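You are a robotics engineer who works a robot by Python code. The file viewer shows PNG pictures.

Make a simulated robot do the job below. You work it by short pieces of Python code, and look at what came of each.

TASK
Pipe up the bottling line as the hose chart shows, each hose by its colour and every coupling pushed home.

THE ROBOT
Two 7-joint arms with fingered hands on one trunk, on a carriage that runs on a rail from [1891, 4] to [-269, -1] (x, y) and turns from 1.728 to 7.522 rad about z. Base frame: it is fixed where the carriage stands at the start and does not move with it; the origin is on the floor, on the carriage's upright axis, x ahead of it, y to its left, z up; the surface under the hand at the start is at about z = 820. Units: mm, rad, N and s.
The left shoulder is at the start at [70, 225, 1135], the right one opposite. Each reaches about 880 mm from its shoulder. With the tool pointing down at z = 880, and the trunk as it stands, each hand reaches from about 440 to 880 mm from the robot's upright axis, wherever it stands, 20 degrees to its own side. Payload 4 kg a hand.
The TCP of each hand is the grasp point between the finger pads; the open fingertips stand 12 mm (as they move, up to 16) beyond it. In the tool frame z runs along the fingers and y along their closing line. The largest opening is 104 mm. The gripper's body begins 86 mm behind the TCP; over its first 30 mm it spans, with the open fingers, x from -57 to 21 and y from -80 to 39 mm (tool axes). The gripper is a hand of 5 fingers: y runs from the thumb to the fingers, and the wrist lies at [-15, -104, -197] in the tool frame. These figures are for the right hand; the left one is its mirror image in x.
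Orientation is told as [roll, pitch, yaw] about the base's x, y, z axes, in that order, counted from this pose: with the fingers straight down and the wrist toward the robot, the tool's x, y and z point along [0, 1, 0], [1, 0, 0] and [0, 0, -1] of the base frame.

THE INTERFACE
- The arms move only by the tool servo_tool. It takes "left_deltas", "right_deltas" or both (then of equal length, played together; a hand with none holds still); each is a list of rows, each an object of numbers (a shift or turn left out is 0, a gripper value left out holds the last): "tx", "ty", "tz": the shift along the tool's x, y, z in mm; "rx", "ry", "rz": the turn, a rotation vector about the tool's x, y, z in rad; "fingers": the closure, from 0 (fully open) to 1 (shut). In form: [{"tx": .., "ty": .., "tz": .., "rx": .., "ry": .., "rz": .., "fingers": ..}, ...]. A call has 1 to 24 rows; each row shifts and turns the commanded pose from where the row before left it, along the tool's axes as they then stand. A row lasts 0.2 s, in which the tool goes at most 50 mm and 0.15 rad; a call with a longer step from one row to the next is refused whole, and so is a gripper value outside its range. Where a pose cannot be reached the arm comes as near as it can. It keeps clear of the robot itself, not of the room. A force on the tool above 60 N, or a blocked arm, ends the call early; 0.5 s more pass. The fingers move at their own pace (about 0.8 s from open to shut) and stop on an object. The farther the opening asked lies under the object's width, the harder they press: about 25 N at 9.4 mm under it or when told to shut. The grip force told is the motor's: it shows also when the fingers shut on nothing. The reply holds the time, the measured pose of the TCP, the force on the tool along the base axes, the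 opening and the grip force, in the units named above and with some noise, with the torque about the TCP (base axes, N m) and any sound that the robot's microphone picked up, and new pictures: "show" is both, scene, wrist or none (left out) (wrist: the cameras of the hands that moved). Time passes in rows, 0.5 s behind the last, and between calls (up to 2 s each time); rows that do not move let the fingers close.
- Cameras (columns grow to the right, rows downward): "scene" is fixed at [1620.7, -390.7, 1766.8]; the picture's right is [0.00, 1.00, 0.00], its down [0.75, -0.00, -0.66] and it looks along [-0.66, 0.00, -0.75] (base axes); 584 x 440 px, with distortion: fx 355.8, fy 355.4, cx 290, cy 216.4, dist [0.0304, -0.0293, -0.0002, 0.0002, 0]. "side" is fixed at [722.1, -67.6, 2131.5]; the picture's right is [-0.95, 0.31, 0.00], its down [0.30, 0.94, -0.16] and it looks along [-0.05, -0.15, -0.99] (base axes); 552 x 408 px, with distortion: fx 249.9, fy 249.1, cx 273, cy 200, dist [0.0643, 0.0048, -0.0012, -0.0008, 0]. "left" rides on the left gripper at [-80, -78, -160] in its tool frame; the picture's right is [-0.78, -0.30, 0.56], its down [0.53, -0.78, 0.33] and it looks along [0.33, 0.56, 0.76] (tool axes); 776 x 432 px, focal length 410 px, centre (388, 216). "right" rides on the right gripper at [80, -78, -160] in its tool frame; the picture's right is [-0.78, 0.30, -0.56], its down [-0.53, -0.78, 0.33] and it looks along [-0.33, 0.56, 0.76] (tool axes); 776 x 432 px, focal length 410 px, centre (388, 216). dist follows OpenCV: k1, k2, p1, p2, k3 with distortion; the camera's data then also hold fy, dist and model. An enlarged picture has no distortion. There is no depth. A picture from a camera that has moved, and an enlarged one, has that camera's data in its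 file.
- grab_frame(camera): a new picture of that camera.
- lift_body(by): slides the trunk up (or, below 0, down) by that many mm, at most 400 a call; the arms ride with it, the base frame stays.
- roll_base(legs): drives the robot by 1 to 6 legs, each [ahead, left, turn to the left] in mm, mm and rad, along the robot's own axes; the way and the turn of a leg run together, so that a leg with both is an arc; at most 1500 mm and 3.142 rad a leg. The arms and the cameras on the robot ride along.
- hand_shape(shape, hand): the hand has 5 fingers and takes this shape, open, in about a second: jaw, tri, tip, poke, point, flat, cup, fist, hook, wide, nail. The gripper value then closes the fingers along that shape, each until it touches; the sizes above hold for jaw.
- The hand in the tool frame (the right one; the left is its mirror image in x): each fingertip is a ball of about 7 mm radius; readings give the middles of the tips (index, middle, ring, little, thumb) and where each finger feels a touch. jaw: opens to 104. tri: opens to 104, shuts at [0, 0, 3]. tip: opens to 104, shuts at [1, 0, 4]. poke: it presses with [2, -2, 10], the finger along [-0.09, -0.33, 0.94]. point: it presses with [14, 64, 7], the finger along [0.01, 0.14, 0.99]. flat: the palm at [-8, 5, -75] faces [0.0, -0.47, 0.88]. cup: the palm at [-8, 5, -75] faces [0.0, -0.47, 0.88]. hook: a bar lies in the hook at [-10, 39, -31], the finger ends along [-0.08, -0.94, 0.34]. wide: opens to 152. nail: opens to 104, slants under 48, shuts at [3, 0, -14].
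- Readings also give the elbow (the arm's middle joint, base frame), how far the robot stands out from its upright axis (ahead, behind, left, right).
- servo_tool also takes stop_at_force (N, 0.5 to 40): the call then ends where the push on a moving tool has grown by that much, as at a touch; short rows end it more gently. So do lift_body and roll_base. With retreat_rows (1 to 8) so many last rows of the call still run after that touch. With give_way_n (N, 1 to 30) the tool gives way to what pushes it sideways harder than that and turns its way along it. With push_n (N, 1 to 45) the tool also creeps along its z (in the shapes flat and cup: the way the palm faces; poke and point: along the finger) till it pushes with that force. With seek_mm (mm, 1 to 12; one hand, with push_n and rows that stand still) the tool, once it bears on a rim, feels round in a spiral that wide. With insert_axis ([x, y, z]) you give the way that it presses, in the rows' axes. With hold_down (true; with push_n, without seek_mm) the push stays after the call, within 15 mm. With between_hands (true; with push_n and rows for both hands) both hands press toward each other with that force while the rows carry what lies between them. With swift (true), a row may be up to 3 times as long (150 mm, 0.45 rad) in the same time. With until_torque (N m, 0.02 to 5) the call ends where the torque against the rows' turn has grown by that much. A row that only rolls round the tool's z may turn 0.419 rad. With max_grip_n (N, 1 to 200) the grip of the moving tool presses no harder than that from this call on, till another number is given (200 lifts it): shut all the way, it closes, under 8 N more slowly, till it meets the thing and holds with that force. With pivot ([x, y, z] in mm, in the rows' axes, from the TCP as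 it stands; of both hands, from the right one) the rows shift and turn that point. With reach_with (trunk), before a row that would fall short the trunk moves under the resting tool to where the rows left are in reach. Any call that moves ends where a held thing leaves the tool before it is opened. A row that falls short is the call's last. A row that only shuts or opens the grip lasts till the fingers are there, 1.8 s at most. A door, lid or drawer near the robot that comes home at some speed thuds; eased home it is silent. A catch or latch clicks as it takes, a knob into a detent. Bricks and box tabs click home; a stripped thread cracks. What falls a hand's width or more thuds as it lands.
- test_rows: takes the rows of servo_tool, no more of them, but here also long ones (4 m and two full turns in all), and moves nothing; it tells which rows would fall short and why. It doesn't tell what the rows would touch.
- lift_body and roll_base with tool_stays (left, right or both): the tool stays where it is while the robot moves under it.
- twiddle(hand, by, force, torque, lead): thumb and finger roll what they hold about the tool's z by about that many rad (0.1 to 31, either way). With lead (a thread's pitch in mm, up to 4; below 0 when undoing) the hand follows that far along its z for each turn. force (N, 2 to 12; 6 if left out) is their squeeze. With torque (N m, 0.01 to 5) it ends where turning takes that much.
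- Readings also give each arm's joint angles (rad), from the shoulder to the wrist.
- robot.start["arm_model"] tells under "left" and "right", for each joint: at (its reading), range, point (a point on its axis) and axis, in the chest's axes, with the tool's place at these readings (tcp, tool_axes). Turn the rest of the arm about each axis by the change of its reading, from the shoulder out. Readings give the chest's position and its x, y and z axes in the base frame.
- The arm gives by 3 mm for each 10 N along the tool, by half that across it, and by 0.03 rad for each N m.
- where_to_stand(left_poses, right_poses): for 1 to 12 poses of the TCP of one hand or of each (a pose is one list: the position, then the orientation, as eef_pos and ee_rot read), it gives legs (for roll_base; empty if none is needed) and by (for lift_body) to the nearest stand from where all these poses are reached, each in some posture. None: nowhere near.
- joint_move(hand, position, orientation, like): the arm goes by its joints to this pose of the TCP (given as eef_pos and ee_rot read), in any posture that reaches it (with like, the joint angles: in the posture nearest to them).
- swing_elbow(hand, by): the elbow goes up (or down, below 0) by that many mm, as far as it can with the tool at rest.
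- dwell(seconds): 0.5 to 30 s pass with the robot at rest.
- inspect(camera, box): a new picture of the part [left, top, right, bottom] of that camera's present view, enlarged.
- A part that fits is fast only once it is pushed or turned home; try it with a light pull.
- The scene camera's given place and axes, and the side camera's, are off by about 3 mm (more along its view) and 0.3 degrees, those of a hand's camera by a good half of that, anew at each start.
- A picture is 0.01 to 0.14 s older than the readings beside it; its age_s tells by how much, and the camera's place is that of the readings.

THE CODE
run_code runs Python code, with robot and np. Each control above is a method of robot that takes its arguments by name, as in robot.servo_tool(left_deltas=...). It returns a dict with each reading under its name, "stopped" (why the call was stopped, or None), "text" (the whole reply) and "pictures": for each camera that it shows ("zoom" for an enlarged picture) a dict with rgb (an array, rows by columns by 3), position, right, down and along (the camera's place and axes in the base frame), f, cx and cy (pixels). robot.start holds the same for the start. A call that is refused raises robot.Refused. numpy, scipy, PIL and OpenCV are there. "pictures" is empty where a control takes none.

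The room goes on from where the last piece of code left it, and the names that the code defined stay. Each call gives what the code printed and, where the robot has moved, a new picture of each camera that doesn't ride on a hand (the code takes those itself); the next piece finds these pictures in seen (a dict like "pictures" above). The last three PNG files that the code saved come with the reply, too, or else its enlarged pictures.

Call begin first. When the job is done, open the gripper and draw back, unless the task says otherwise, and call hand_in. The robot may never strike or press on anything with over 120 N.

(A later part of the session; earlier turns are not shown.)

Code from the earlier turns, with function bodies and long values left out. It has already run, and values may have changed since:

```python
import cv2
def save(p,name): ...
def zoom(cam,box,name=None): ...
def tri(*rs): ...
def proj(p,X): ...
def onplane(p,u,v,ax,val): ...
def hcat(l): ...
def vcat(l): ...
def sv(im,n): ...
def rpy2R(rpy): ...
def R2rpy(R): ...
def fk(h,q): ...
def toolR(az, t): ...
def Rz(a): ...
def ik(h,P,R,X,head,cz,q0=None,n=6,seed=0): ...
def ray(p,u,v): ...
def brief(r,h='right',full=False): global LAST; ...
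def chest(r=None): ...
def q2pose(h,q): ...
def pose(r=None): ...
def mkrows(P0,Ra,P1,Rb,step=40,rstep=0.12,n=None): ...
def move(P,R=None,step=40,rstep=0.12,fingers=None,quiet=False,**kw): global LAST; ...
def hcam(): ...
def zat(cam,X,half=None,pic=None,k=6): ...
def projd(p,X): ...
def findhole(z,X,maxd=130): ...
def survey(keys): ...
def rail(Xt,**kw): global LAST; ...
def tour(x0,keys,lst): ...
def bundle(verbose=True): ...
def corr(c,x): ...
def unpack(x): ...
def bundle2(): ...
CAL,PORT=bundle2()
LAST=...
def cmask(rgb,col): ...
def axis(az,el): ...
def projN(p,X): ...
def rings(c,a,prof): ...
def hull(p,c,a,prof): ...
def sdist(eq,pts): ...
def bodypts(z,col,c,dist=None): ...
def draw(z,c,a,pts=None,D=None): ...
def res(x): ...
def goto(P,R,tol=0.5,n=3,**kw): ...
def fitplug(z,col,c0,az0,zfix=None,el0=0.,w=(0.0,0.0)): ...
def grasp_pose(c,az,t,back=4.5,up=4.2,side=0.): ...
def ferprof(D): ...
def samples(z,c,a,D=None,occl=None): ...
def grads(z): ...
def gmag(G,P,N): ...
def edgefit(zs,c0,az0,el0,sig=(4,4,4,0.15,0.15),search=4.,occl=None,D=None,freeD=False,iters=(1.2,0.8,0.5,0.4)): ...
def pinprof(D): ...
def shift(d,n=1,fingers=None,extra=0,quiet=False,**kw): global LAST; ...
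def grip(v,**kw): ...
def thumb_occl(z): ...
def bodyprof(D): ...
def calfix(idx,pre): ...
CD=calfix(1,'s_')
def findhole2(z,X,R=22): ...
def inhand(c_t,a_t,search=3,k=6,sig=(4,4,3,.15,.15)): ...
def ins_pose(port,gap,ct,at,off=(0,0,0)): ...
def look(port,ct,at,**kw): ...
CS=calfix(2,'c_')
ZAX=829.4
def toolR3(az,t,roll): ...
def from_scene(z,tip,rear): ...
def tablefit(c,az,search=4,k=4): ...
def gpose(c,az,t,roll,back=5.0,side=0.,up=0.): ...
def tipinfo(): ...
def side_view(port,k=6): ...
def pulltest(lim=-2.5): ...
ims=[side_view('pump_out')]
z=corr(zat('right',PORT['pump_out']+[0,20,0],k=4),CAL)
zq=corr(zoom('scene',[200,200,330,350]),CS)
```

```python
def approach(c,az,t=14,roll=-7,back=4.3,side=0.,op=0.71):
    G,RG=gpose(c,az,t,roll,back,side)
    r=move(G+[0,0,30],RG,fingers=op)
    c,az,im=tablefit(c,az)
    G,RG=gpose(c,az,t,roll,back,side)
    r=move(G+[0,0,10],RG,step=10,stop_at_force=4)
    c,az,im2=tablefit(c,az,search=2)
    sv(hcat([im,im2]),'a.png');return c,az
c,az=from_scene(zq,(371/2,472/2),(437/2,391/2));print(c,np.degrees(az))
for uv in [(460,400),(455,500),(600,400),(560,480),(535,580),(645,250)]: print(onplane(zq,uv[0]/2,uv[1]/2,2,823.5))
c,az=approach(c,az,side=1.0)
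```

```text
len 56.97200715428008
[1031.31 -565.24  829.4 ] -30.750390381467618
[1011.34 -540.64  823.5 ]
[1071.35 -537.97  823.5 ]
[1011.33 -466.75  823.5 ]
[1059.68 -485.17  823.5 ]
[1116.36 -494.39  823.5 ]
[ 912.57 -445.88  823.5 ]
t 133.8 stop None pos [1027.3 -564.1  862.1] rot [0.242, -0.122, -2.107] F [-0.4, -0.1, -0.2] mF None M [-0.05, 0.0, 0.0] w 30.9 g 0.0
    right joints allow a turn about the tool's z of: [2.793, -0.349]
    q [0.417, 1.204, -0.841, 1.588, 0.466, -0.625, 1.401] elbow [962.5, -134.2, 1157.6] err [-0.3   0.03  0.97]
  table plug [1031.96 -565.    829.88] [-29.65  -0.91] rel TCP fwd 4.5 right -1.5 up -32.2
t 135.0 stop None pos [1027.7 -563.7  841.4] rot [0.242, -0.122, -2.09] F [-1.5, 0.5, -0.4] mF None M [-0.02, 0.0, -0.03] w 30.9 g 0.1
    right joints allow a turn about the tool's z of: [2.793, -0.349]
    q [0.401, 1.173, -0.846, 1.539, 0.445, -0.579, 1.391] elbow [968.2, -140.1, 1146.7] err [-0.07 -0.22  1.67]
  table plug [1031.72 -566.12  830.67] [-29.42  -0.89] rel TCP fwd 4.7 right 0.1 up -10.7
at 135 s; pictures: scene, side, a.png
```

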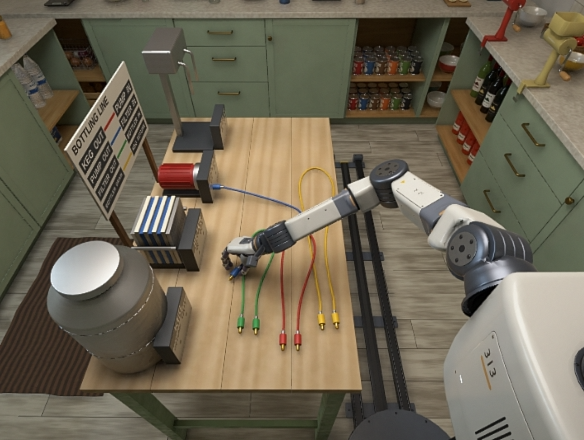

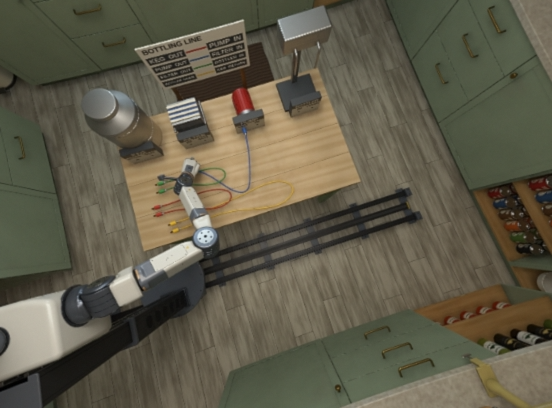

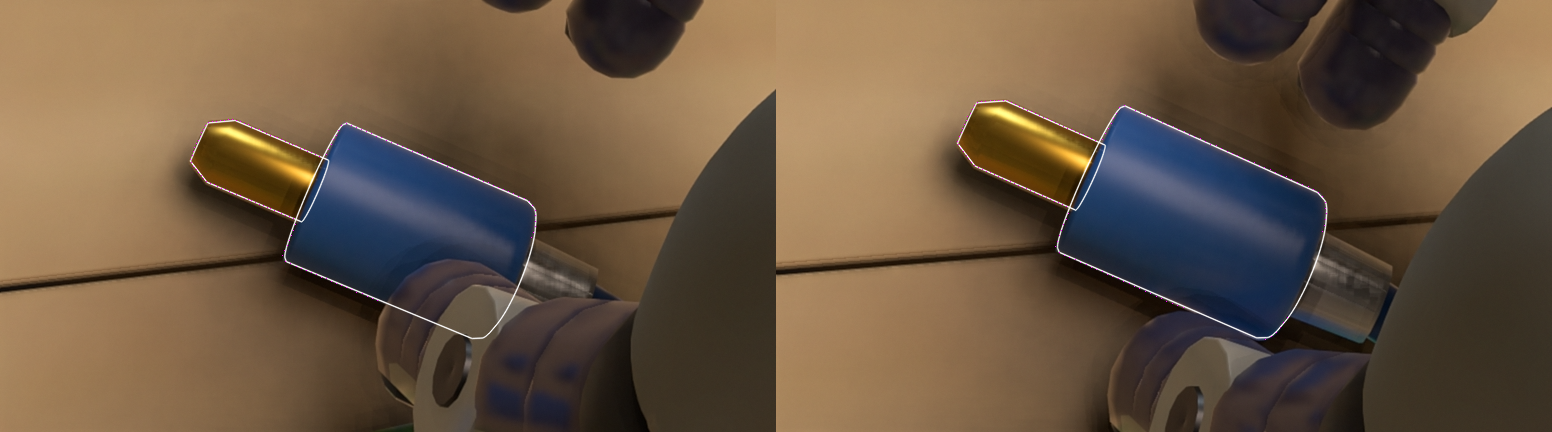

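```python
def take(c,az,back=4.3,gn=10,side=None):
    grip(0.78)
    P,R=pose()
    shift([0,0,-(P[2]-831.5)],n=6,stop_at_force=2.5);tipinfo()
    c,az,im=tablefit(c,az,search=1.5)
    P,R=pose();f=axis(az,0);e=(c-P)@f-back
    if abs(e)>0.7:
        shift(f*e+[0,0,0.3]);c,az,im=tablefit(c,az,search=1.5)
    grip(1.0,max_grip_n=gn);tipinfo()
    P,R=pose();ct=R.T@(np.r_[c[:2],ZAX]-P);at=R.T@axis(az,0)
    ct,at,im1,_=inhand(ct,at,search=2.5)
    sv(hcat([im,im1]),'a.png');return ct,at
ct,at=take(c,az)
if 12<LAST['right_gripper_width']<19:
    P,R=pose();G0=P.copy()
    shift([0,0,20],n=2)
    Rn=Rz(np.radians(11))@R;Pn=np.array([1042,-510,ZAX])-Rn@ct;Pn[2]=G0[2]
    move(Pn+[0,0,20],Rn,step=15)
    sv(zoom('scene',[200,200,330,350])['rgb'],'b.png')
```

```text
t 135.8 stop None pos [1027.8 -563.7  841.8] rot [0.242, -0.122, -2.09] F [0.0, -0.4, 0.6] mF [-0.07, -0.18, -0.12] M [0.0, 0.06, 0.0] w 23.8 g 0.0
    right joints allow a turn about the tool's z of: [2.793, -0.349]
    tips [[9.4, 18.0, 3.5], [-7.6, 18.9, 4.4], [0.0, -19.1, 2.8]]
t 137.6 stop stopped in row 6 (right hand): the force on the tool changed by as much as was asked; the commanded pose now lies on the row's line, as far along as the tool got pos [1027.  -562.8  836.6] rot [0.242, -0.121, -2.09] F [0.1, 0.7, 0.8] mF None M [-0.02, 0.02, 0.01] w 24.1 g 0.1
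    right joints allow a turn about the tool's z of: [2.618, -0.349]
    stopped in row 6 (right hand): the force on the tool changed by as much as was asked; the commanded pose now lies on the row's line, as far along as the tool got
    tips z (idx,mid,thumb) [837.64 832.83 831.6 ] touch None
  table plug [1032.95 -564.95  830.25] [-29.57  -0.63] rel TCP fwd 6.2 right -1.1 up -6.3
t 138.1 stop None pos [1027.2 -562.8  837. ] rot [0.242, -0.121, -2.09] F [-0.5, -0.9, 1.0] mF None M [0.02, 0.0, 0.0] w 20.8 g 0.0
    right joints allow a turn about the tool's z of: [2.618, -0.349]
  table plug [1032.67 -565.5   829.59] [-30.18  -1.02] rel TCP fwd 6.1 right -0.4 up -7.4
t 139.5 stop None pos [1027.5 -563.   836.6] rot [0.242, -0.122, -2.09] F [0.8, 1.0, 0.6] mF [0.04, 0.09, 0.43] M [-0.02, 0.0, -0.02] w 14.2 g 9.7
    right_touch: [[9.0, 10.6, 5.4], [-7.8, 8.9, 3.4], -, -, [-1.2, -8.5, 3.5]]
    right joints allow a turn about the tool's z of: [2.618, -0.349]
    tips [[9.0, 15.0, 4.6], [-9.0, 14.1, 4.0], [0.6, -13.9, 2.5]]
    tips z (idx,mid,thumb) [836.13 832.32 832.64] touch [[9.0, 10.6, 5.4], [-7.8, 8.9, 3.4], None, None, [-1.2, -8.5, 3.5]]
  plug c [1031.67 -567.08  830.45] az,el [-31.1   -2.59] tool c [3.97 0.71 7.46] pitch/yaw in tool 16.6 1.0 tip [1057.33 -582.56  829.09]
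t 140.3 stop None pos [1027.  -564.   856.9] rot [0.242, -0.122, -2.09] F [0.0, 0.1, -0.2] mF None M [-0.01, -0.01, -0.01] w 14.1 g 10.4
    right_touch: [[8.7, 9.6, 4.6], [-8.0, 8.2, 2.8], -, -, [-1.5, -9.0, 3.9]]
    right joints allow a turn about the tool's z of: [2.793, -0.349]
t 141.6 stop None pos [1038.1 -508.1  855.8] rot [0.246, -0.124, -1.897] F [-0.3, -0.6, 0.2] mF None M [0.0, -0.01, -0.02] w 14.1 g 10.1
    right_touch: [[9.2, 10.1, 5.5], [-8.1, 9.4, 2.5], -, -, [-0.9, -8.9, 3.9]]
    right joints allow a turn about the tool's z of: [2.793, -0.175]
    q [0.26, 1.363, -0.846, 1.7, 0.447, -0.387, 1.389] elbow [948.1, -103.4, 1196.0] err [-0.97  1.31  0.8 ]
at 142 s; pictures: scene, side, a.png, b.png
```

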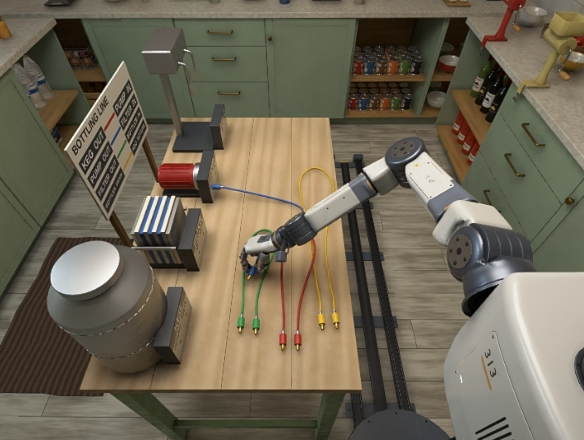

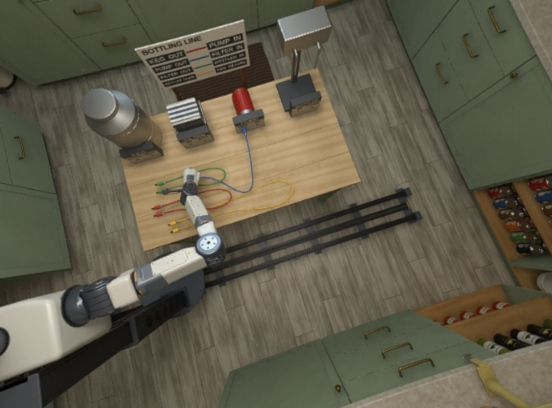

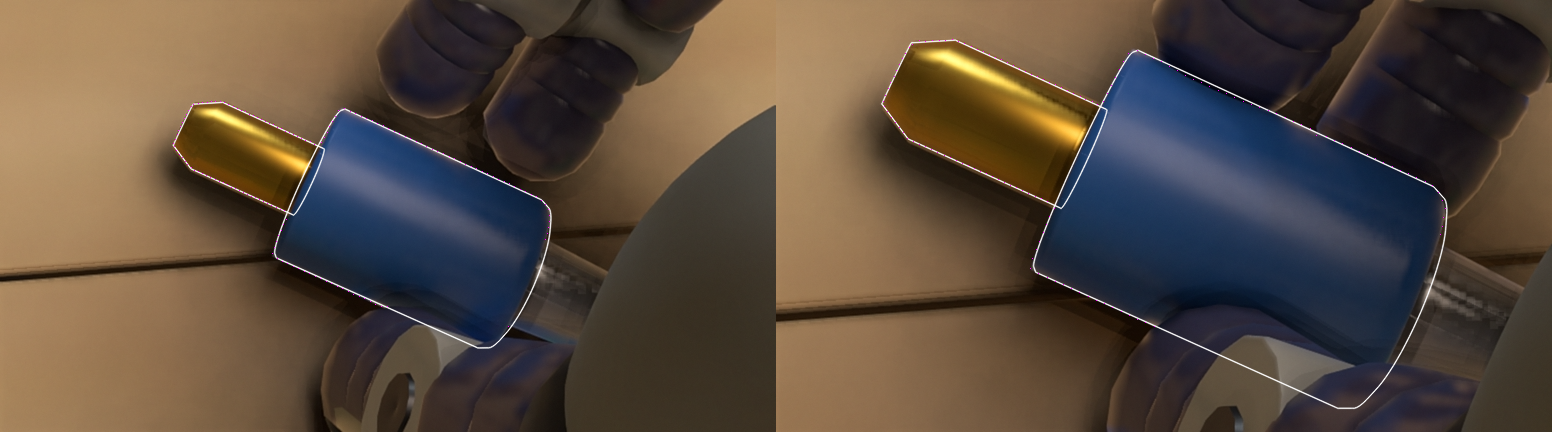

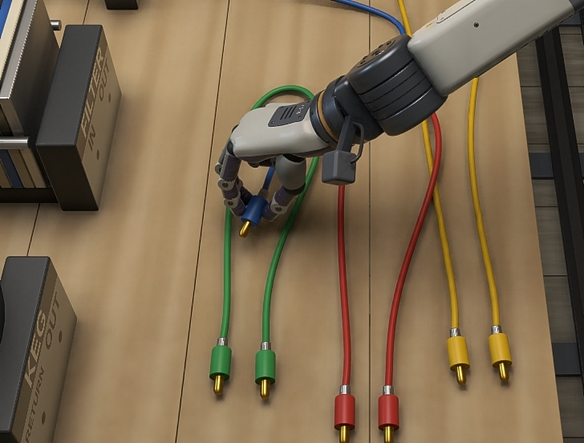

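```python
shift([0,0,-20.5],n=7,stop_at_force=3)
grip(0.77)
shift([0,0,50],n=4)
move([1120,-520,900],toolR3(0,14,-7),quiet=True)
shift([0,0,60],n=2)
zq=corr(zoom('scene',[200,200,330,350]),CS);sv(vcat([zq['rgb'],hcam()['rgb']]),'a.png')
```

```text
t 143.3 stop None pos [1038.5 -508.3  836.1] rot [0.246, -0.122, -1.897] F [-0.8, 0.3, 0.2] mF None M [-0.01, 0.0, 0.01] w 14.1 g 9.9
    right_touch: [[8.8, 11.1, 5.0], [-8.4, 9.4, 2.9], -, -, [-1.0, -8.9, 4.6]]
    right joints allow a turn about the tool's z of: [2.967, -0.175]
t 144.3 stop None pos [1038.5 -508.4  835.4] rot [0.246, -0.122, -1.899] F [-0.3, -1.0, 0.0] mF [0.01, -0.44, 0.3] M [0.03, -0.03, 0.06] w 22.0 g 0.1
    right joints allow a turn about the tool's z of: [2.967, -0.175]
    tips [[9.2, 19.4, 4.0], [-9.3, 19.4, 4.4], [-0.2, -18.0, 2.5]]
t 145.6 stop None pos [1036.9 -507.5  884.5] rot [0.246, -0.122, -1.899] F [0.2, 0.3, -0.8] mF None M [0.01, -0.01, 0.02] w 22.9 g 0.0
    right joints allow a turn about the tool's z of: [2.618, -0.175]
t 147.6 stop None pos [1119.9 -519.9  961. ] rot [0.242, -0.123, -1.572] F [-0.5, 0.4, 0.5] mF None M [0.01, -0.03, 0.01] w 22.9 g 0.1
    right joints allow a turn about the tool's z of: [2.618, 0.0]
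at 148 s; pictures: scene, side, a.png
```

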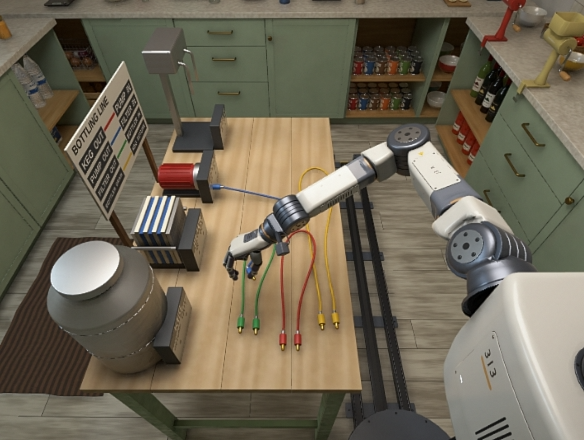

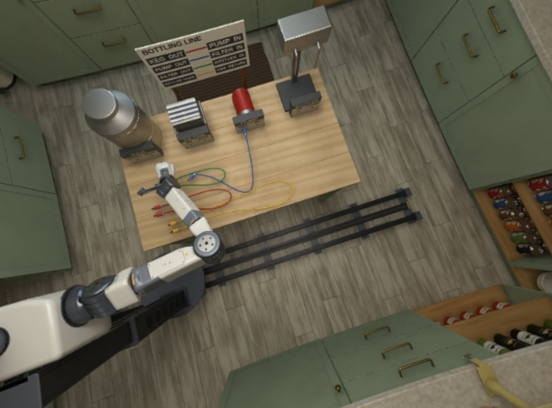

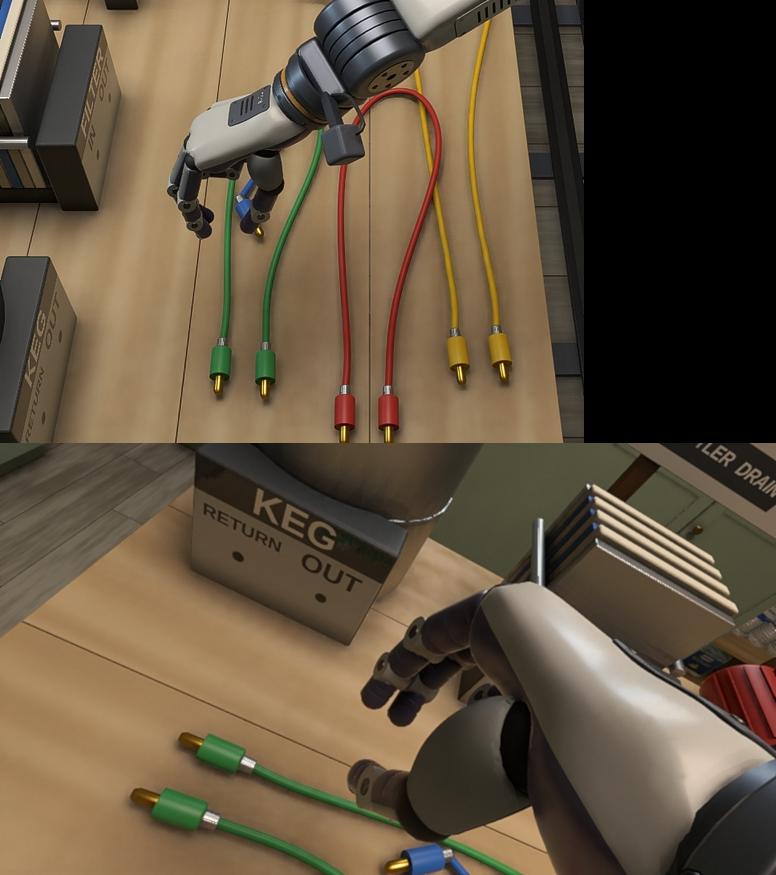

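```python
move([1190,-530,900],toolR3(0,14,-7),quiet=True)
zq=corr(zoom('scene',[200,200,330,350]),CS);zd=corr(zoom('side',[140,140,260,230]),CD)
sv(hcat([cv2.resize(zq['rgb'],None,fx=1.5,fy=1.5),cv2.resize(zd['rgb'],None,fx=1.2,fy=1.2)]),'b.png')
c,az=np.array([1194.5,-533.5,ZAX]),np.radians(1.5)
c,az,im=tablefit(c,az,search=6);sv(im,'a.png')
```

```text
table plug [1194.4  -532.76  828.59] [0.16 0.86] rel TCP fwd 3.8 right 3.0 up -71.3
at 149 s; pictures: scene, side, b.png, a.png
```

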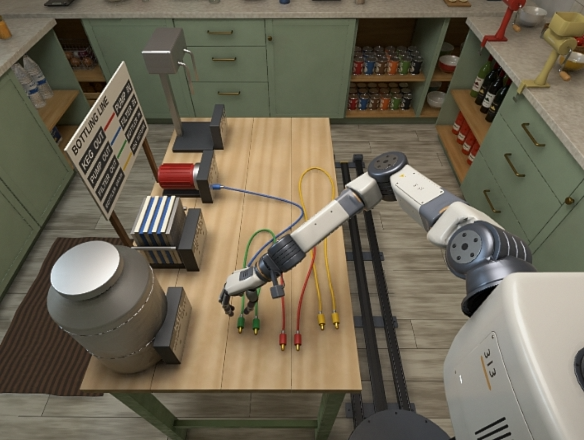

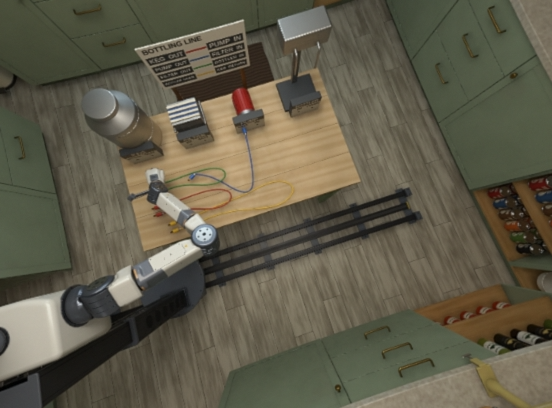

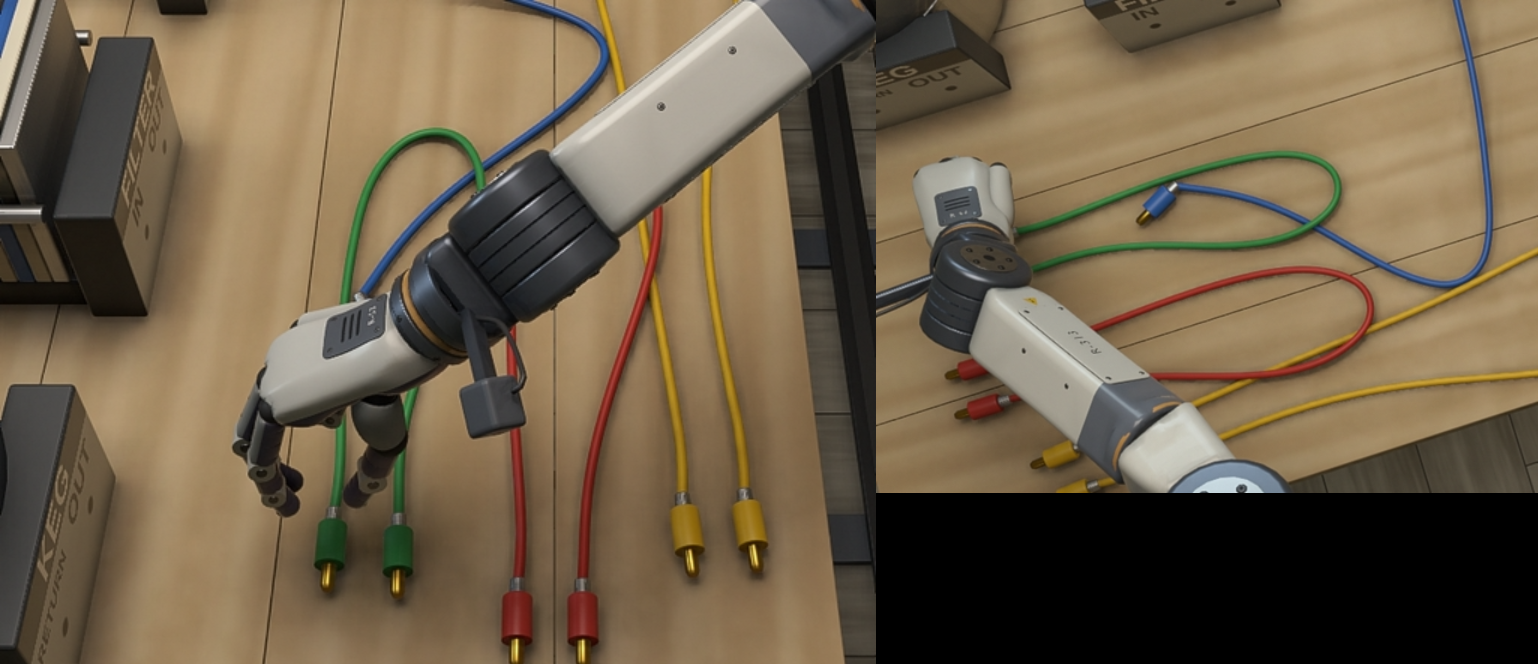

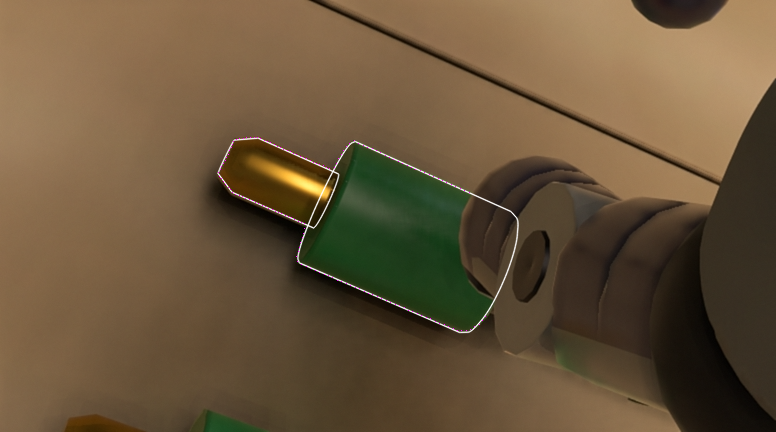

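```python
def take(c,az,back=4.8,gn=10,op=0.77):
    grip(op)
    for i in range(3):
        P,R=pose();T=np.array(LAST['right_fingertips'])[[1,4]];low=(P+T@R.T)[:,2].min()
        if low<829.6 or (i>0 and LAST.get('right_touch') and LAST['right_contact_force'][2]>1.0): break
        d=low-828.3;shift([0,0,-d],n=int(np.ceil(d/2)),extra=2,stop_at_force=3.5);tipinfo()
    for i in range(3):
        c,az,im=tablefit(c,az,search=1.5)
        P,R=pose();f=axis(az,0);e=(c-P)@f-back
        if abs(e)<0.8 or i==2: break
        shift(f*e*1.2)
    grip(1.0,max_grip_n=gn);tipinfo()
    P,R=pose();ct=R.T@(np.r_[c[:2],ZAX]-P);at=R.T@axis(az,0)
    ct,at,im1,_=inhand(ct,at,search=2.5)
    sv(hcat([im,im1]),'a.png');return ct,at
c,az=approach(c,az,back=4.8,side=0.5)
ct,at=take(c,az)
```

```text
t 149.3 stop None pos [1190.8 -533.1  863.2] rot [0.252, -0.122, -1.565] F [0.2, -0.5, 0.2] mF None M [-0.03, -0.01, 0.02] w 29.6 g 0.0
    right joints allow a turn about the tool's z of: [2.618, -0.175]
    q [0.485, 1.161, -0.977, 1.798, 0.625, -0.511, 0.984] elbow [971.9, -150.0, 1150.6] err [-1.2  -0.37 -0.13]
  table plug [1194.89 -532.66  828.86] [-0.07  0.94] rel TCP fwd 4.1 right -0.4 up -34.3
t 150.5 stop None pos [1189.1 -533.4  841.2] rot [0.243, -0.122, -1.572] F [-0.4, -0.3, -0.1] mF None M [0.02, 0.03, 0.01] w 29.6 g 0.0
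    right joints allow a turn about the tool's z of: [2.618, -0.175]
    q [0.452, 1.126, -0.97, 1.758, 0.567, -0.496, 1.004] elbow [976.1, -150.0, 1135.9] err [0.99 0.05 1.87]
  table plug [1194.76 -532.3   829.53] [0.27 0.75] rel TCP fwd 5.7 right -1.1 up -11.7
t 151.6 stop None pos [1189.1 -533.4  841.3] rot [0.243, -0.122, -1.573] F [0.2, 0.2, 0.1] mF [0.04, -0.07, -0.09] M [0.0, 0.0, 0.01] w 20.9 g 0.0
    right joints allow a turn about the tool's z of: [2.618, -0.175]
    tips [[9.1, 18.7, 4.3], [-9.3, 18.8, 4.1], [-0.5, -18.1, 3.4]]
t 153.0 stop None pos [1188.6 -533.7  835.4] rot [0.243, -0.122, -1.573] F [-0.4, 0.6, -0.2] mF [0.27, -0.23, -0.11] M [-0.03, 0.0, -0.01] w 21.6 g 0.2
    right joints allow a turn about the tool's z of: [2.793, -0.175]
    tips z (idx,mid,thumb) [835.71 831.52 830.16] touch None
t 154.0 stop None pos [1189.2 -534.   835.2] rot [0.243, -0.122, -1.572] F [-1.8, 0.2, 3.0] mF [0.08, 0.69, 2.22] M [0.04, 0.01, 0.02] w 21.9 g 0.1
    right_touch: [-, -, -, -, [-6.2, -20.7, 11.8]]
    right joints allow a turn about the tool's z of: [2.793, -0.175]
    tips z (idx,mid,thumb) [835.51 831.32 830.42] touch [None, None, None, None, [-6.2, -20.7, 11.8]]
  table plug [1195.48 -532.43  829.62] [0.39 0.99] rel TCP fwd 6.3 right -1.5 up -5.6
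t 154.7 stop None pos [1191.4 -533.9  834.3] rot [0.243, -0.122, -1.572] F [-0.8, -0.2, 2.7] mF None M [0.07, 0.0, 0.01] w 23.9 g 0.1
    right_touch: [-, -, -, -, [-6.3, -20.9, 11.3]]
    right joints allow a turn about the tool's z of: [2.793, -0.175]
  table plug [1195.6  -531.68  829.21] [0.3  0.95] rel TCP fwd 4.2 right -2.2 up -5.1
t 156.1 stop None pos [1191.8 -533.6  834. ] rot [0.243, -0.122, -1.573] F [-0.8, 0.4, 1.9] mF [-0.58, 0.53, 2.63] M [0.02, -0.02, -0.04] w 13.1 g 7.3
    right_touch: [[8.1, 7.8, 4.7], [-9.4, 7.8, 3.6], -, -, [-0.4, -11.0, 4.2]]
    right joints allow a turn about the tool's z of: [2.793, -0.175]
    tips [[8.5, 13.6, 4.7], [-8.7, 12.9, 3.5], [0.2, -15.1, 3.5]]
    tips z (idx,mid,thumb) [833.16 830.12 828.84] touch [[8.1, 7.8, 4.7], [-9.4, 7.8, 3.6], None, None, [-0.4, -11.0, 4.2]]
  plug c [1195.69 -532.2   828.81] az,el [-1.75  0.44] tool c [ 2.57 -2.03  5.77] pitch/yaw in tool 13.7 1.7 tip [1225.67 -533.11  829.04]
at 156 s; pictures: scene, side, a.png
```

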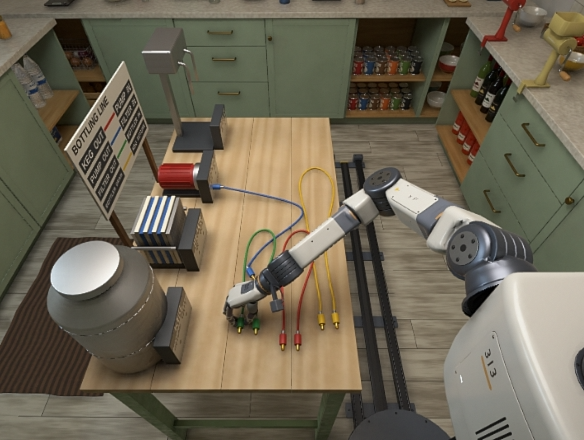

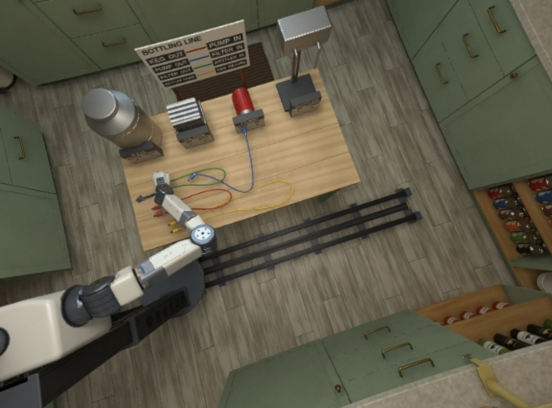

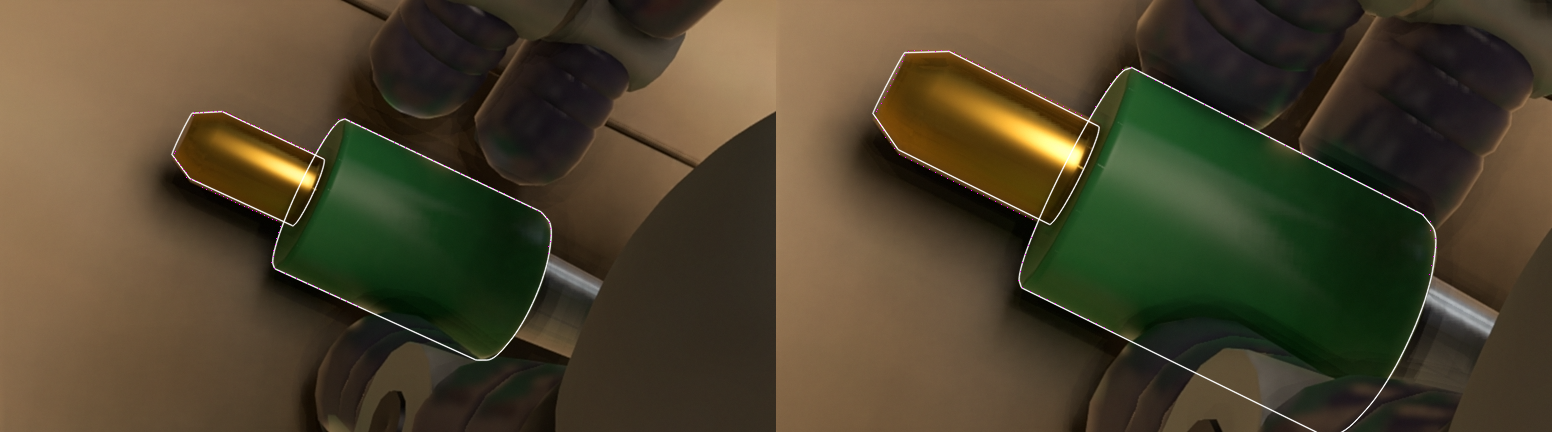

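```python
def held(): return LAST['right_gripper_width']>9 and not LAST['stopped']
shift([0,0,30],n=2)
if held(): move([1090,-575,930],toolR3(np.radians(-45),14,0),step=30,rstep=0.12)
if held(): move([940,-570,950],toolR3(np.radians(-90),14,0),step=30,rstep=0.12)
s1=zoom('scene',[170,150,360,360])['rgb']
if held(): rail(1180)
s2=zoom('scene',[170,150,360,360])['rgb']
ct,at,im,_=inhand(ct,at,search=2)
sv(vcat([hcat([s1,s2]),im]),'a.png')
```

```text
t 157.0 stop None pos [1189.7 -533.8  864. ] rot [0.243, -0.122, -1.573] F [-0.2, -0.3, -0.3] mF None M [0.0, -0.03, 0.02] w 12.3 g 6.9
    right_touch: [[8.9, 7.8, 5.5], [-8.9, 7.9, 4.4], -, -, [-1.1, -12.0, 4.0]]
    right joints allow a turn about the tool's z of: [2.618, -0.175]
t 158.9 stop None pos [1090.9 -574.8  929.9] rot [0.243, 0.002, -2.356] F [0.2, -0.5, -0.1] mF None M [0.0, -0.05, 0.02] w 12.3 g 6.8
    right_touch: [[9.1, 7.2, 5.1], [-9.1, 8.0, 4.0], -, -, [-1.1, -10.1, 4.2]]
    right joints allow a turn about the tool's z of: [2.094, -0.873]
    q [0.564, 1.1, -0.761, 1.772, 0.55, -1.173, 1.518] elbow [979.1, -169.5, 1143.6] err [-0.9 -0.2  0.1]
t 160.7 stop None pos [ 940.1 -570.5  949.7] rot [0.249, -0.002, -3.139] F [0.9, -0.8, -0.5] mF None M [0.0, -0.02, 0.01] w 12.3 g 7.0
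    right_touch: [[9.4, 6.7, 4.5], [-8.0, 8.2, 4.3], -, -, [-1.8, -11.0, 4.3]]
    right joints allow a turn about the tool's z of: [1.745, -1.396]
    q [0.651, 1.047, -0.665, 1.477, 0.475, -1.527, 1.895] elbow [989.6, -193.5, 1143.4] err [-0.1  0.5  0.3]
t 163.5 stop None pos [ 623.  -570.8  951.2] rot [0.249, -0.004, -3.139] F [0.9, 0.2, -1.1] mF None M [-0.03, 0.02, -0.02] w 12.3 g 7.1
    right_touch: [[8.9, 7.1, 4.2], [-9.4, 7.1, 3.8], -, -, [0.0, -10.4, 4.0]]
    base [1183.3, 4.1, -1.565] [1184.1, 2.8, 1275.8]
  plug c [ 625.65 -572.75  944.56] az,el [-89.15   7.95] tool c [ 0.26 -2.68  6.91] pitch/yaw in tool 6.3 -0.7 tip [ 626.1  -602.46  948.7 ]
at 164 s; pictures: scene, side, a.png
```

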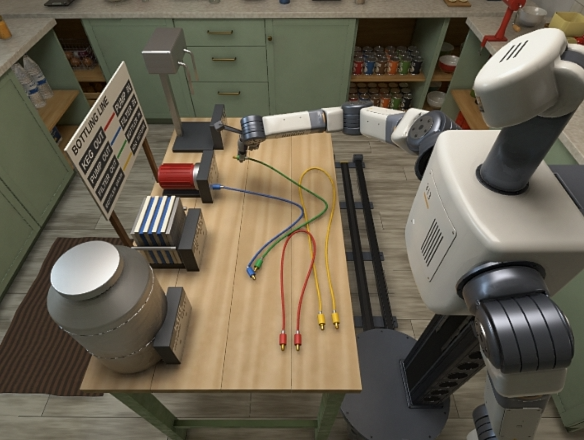

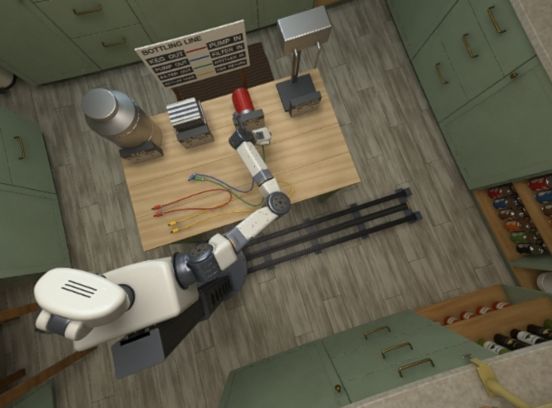

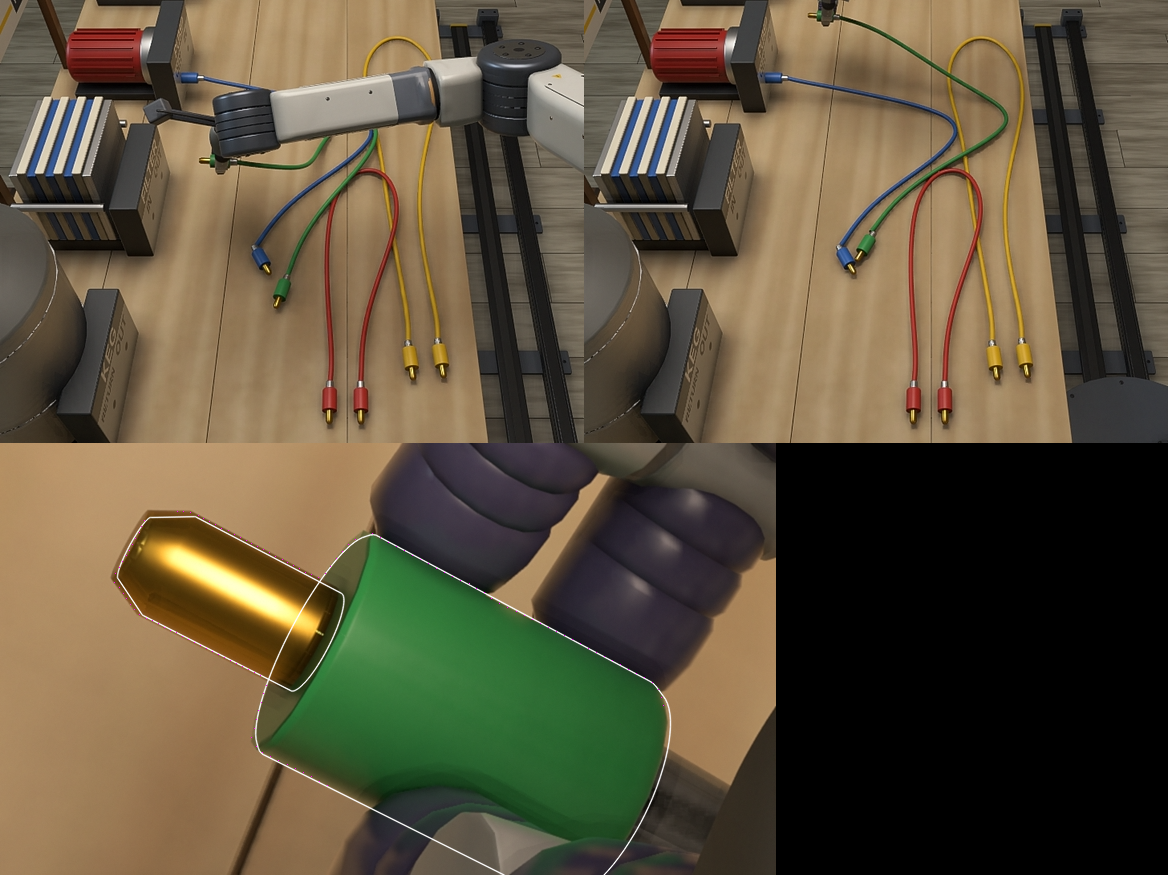

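```python
move([600,-600,890],toolR3(np.radians(-90),12,0),step=25)
if held(): rail(960)
s2=zoom('scene',[170,110,360,330])['rgb']
ct,at,im,_=inhand(ct,at,search=2)
sv(hcat([s2,im]),'a.png')
```

```text
t 165.3 stop None pos [ 600.7 -598.7  890.7] rot [0.206, -0.002, -3.139] F [0.4, 0.1, -0.2] mF None M [-0.01, -0.04, -0.02] w 12.4 g 6.9
    right_touch: [[9.3, 8.1, 5.1], [-7.7, 8.6, 4.1], -, -, [0.0, -11.0, 4.2]]
    right joints allow a turn about the tool's z of: [0.873, -1.222]
    q [0.712, 0.899, -0.707, 1.159, 0.4, -1.375, 1.798] elbow [701.5, -225.2, 1116.0] err [-0.7 -1.3 -0.7]
t 167.9 stop None pos [ 377.8 -602.7  891. ] rot [0.206, -0.003, -3.137] F [0.0, -0.2, -0.9] mF None M [-0.01, 0.04, -0.01] w 11.7 g 7.5
    right_touch: [[9.0, 7.5, 5.0], [-7.9, 7.3, 4.5], -, -, [-1.5, -11.2, 4.0]]
    base [959.5, 5.0, -1.567] [960.6, 1.0, 1275.1]
  plug c [ 380.14 -602.21  884.62] az,el [-77.87   6.63] tool c [-1.77 -2.36  6.14] pitch/yaw in tool 5.0 -11.8 tip [ 386.4  -631.34  888.08]
at 170 s; pictures: scene, side, a.png
```

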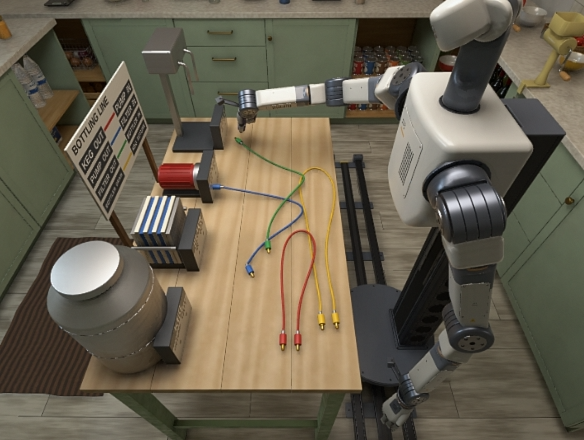

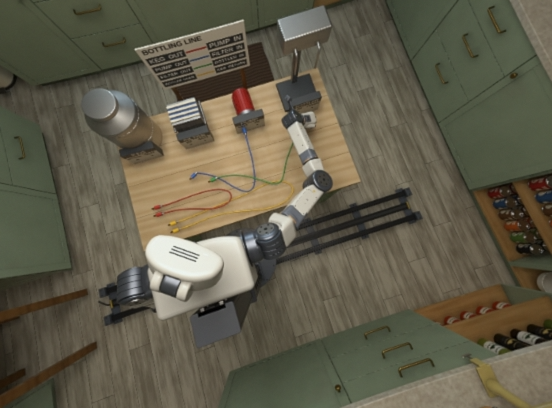

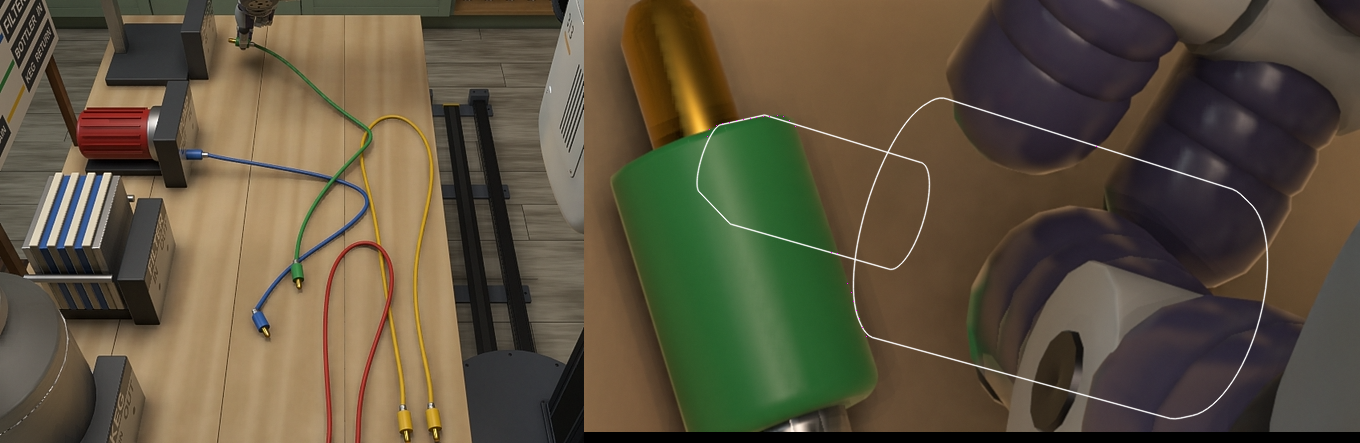

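```python
grip(0.7)
move([370,-570,900],toolR3(np.radians(-110),20,0),quiet=True)
p=corr(hcam(),CAL)
zq=corr(zoom('scene',[200,110,320,200]),CS)
sv(hcat([zq['rgb'],p['rgb']]),'a.png')
```

```text
t 170.7 stop None pos [ 376.2 -604.   891.5] rot [0.206, -0.001, -3.137] F [0.2, -0.6, 0.3] mF [-0.05, 0.09, -0.03] M [-0.01, 0.01, -0.02] w 30.9 g 0.0
    right joints allow a turn about the tool's z of: [0.873, -1.222]
    tips [[9.4, 22.7, 3.6], [-9.7, 22.7, 3.5], [-0.1, -23.6, 3.2]]
at 172 s; pictures: scene, side, a.png
```

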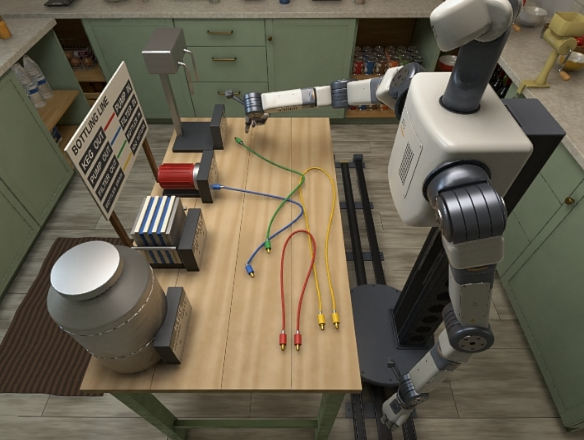

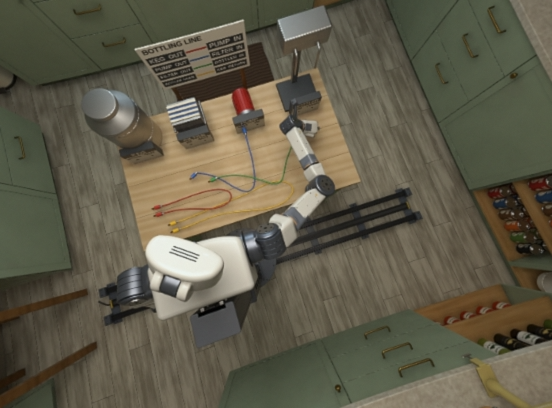

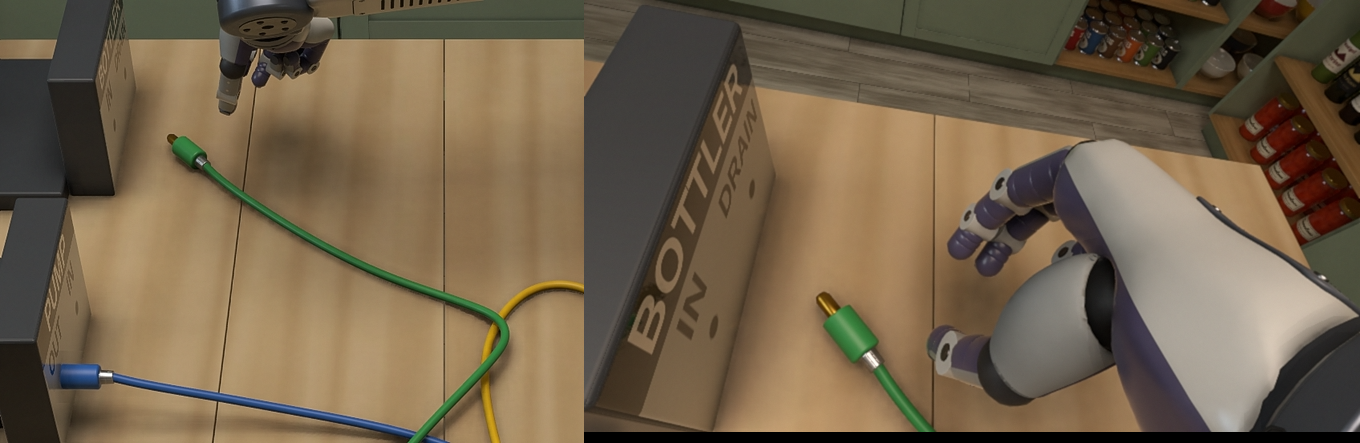

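```python
c,az=from_scene(zq,(169,136),(206,165));print(c,np.degrees(az))
G,RG=gpose(c,az,14,-7)
for X,cz,hd in [(960,1275,270),(900,1200,270),(850,1200,270),(950,1200,270),(900,1150,270),(900,1200,280)]:
    s=ik('right',G,RG,X,np.radians(hd),cz,q0=LAST['right_joint angles'],n=2);print(X,cz,hd,s[0] if s else None)
ims=[]
for sh in ['nail','tip']:
    r=robot.hand_shape(shape=sh,hand='right');LAST=r
    grip(0.82);print(LAST['right_fingertips'])
    ims.append(zoom('right',[290,170,540,400])['rgb'])
sv(hcat(ims),'a.png')
```

```text
len 55.54782243976605
[ 374.15 -617.28  829.4 ] -138.70618706583682
960 1275 270 None
900 1200 270 (np.float64(0.45520658616894427), array([ 1.13,  0.06,  1.  ,  0.49,  1.49,  1.55, -1.06]), array([ 637.63, -380.17, 1064.4 ]))
850 1200 270 (np.float64(0.3448863400250366), array([ 1.06, -0.06,  0.89,  0.64,  1.58,  1.62, -1.08]), array([ 628.73, -373.13, 1044.8 ]))
950 1200 270 None
900 1150 270 (np.float64(0.3861565008571799), array([ 1.13,  0.01,  0.91,  0.67,  1.55,  1.62, -1.2 ]), array([ 654.8 , -382.83, 1016.89]))
900 1200 280 (np.float64(0.4729532509439416), array([ 1.11,  0.07,  1.33,  0.83,  1.28,  1.4 , -1.23]), array([ 700.48, -415.74, 1054.43]))
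t 175.6 stop None pos [ 370.9 -567.9  898.4] rot [0.348, -0.003, 2.791] F [0.5, 0.0, 0.9] mF [-0.08, 0.18, 0.02] M [0.03, -0.01, -0.02] w 17.6 g 0.1
    right joints allow a turn about the tool's z of: [1.571, -1.92]
    tips [[3.0, 14.7, -13.7], [-9.0, -3.7, -48.0], [3.1, -17.7, -14.4]]
[[3.0, 14.7, -13.7], [-9.0, -3.7, -48.0], [-24.9, -7.2, -56.0], [-36.2, -7.8, -62.0], [3.1, -17.7, -14.4]]
t 179.0 stop None pos [ 370.9 -567.9  898.4] rot [0.348, -0.003, 2.791] F [0.1, -0.4, -0.8] mF [0.02, 0.02, 0.14] M [0.01, 0.03, 0.01] w 17.0 g 0.1
    right joints allow a turn about the tool's z of: [1.571, -1.92]
    tips [[0.4, 16.1, 3.9], [-8.3, -4.0, -47.6], [-0.9, -17.0, 3.3]]
[[0.4, 16.1, 3.9], [-8.3, -4.0, -47.6], [-26.0, -6.4, -56.0], [-37.4, -7.6, -63.5], [-0.9, -17.0, 3.3]]
at 179 s; pictures: scene, side, a.png
```

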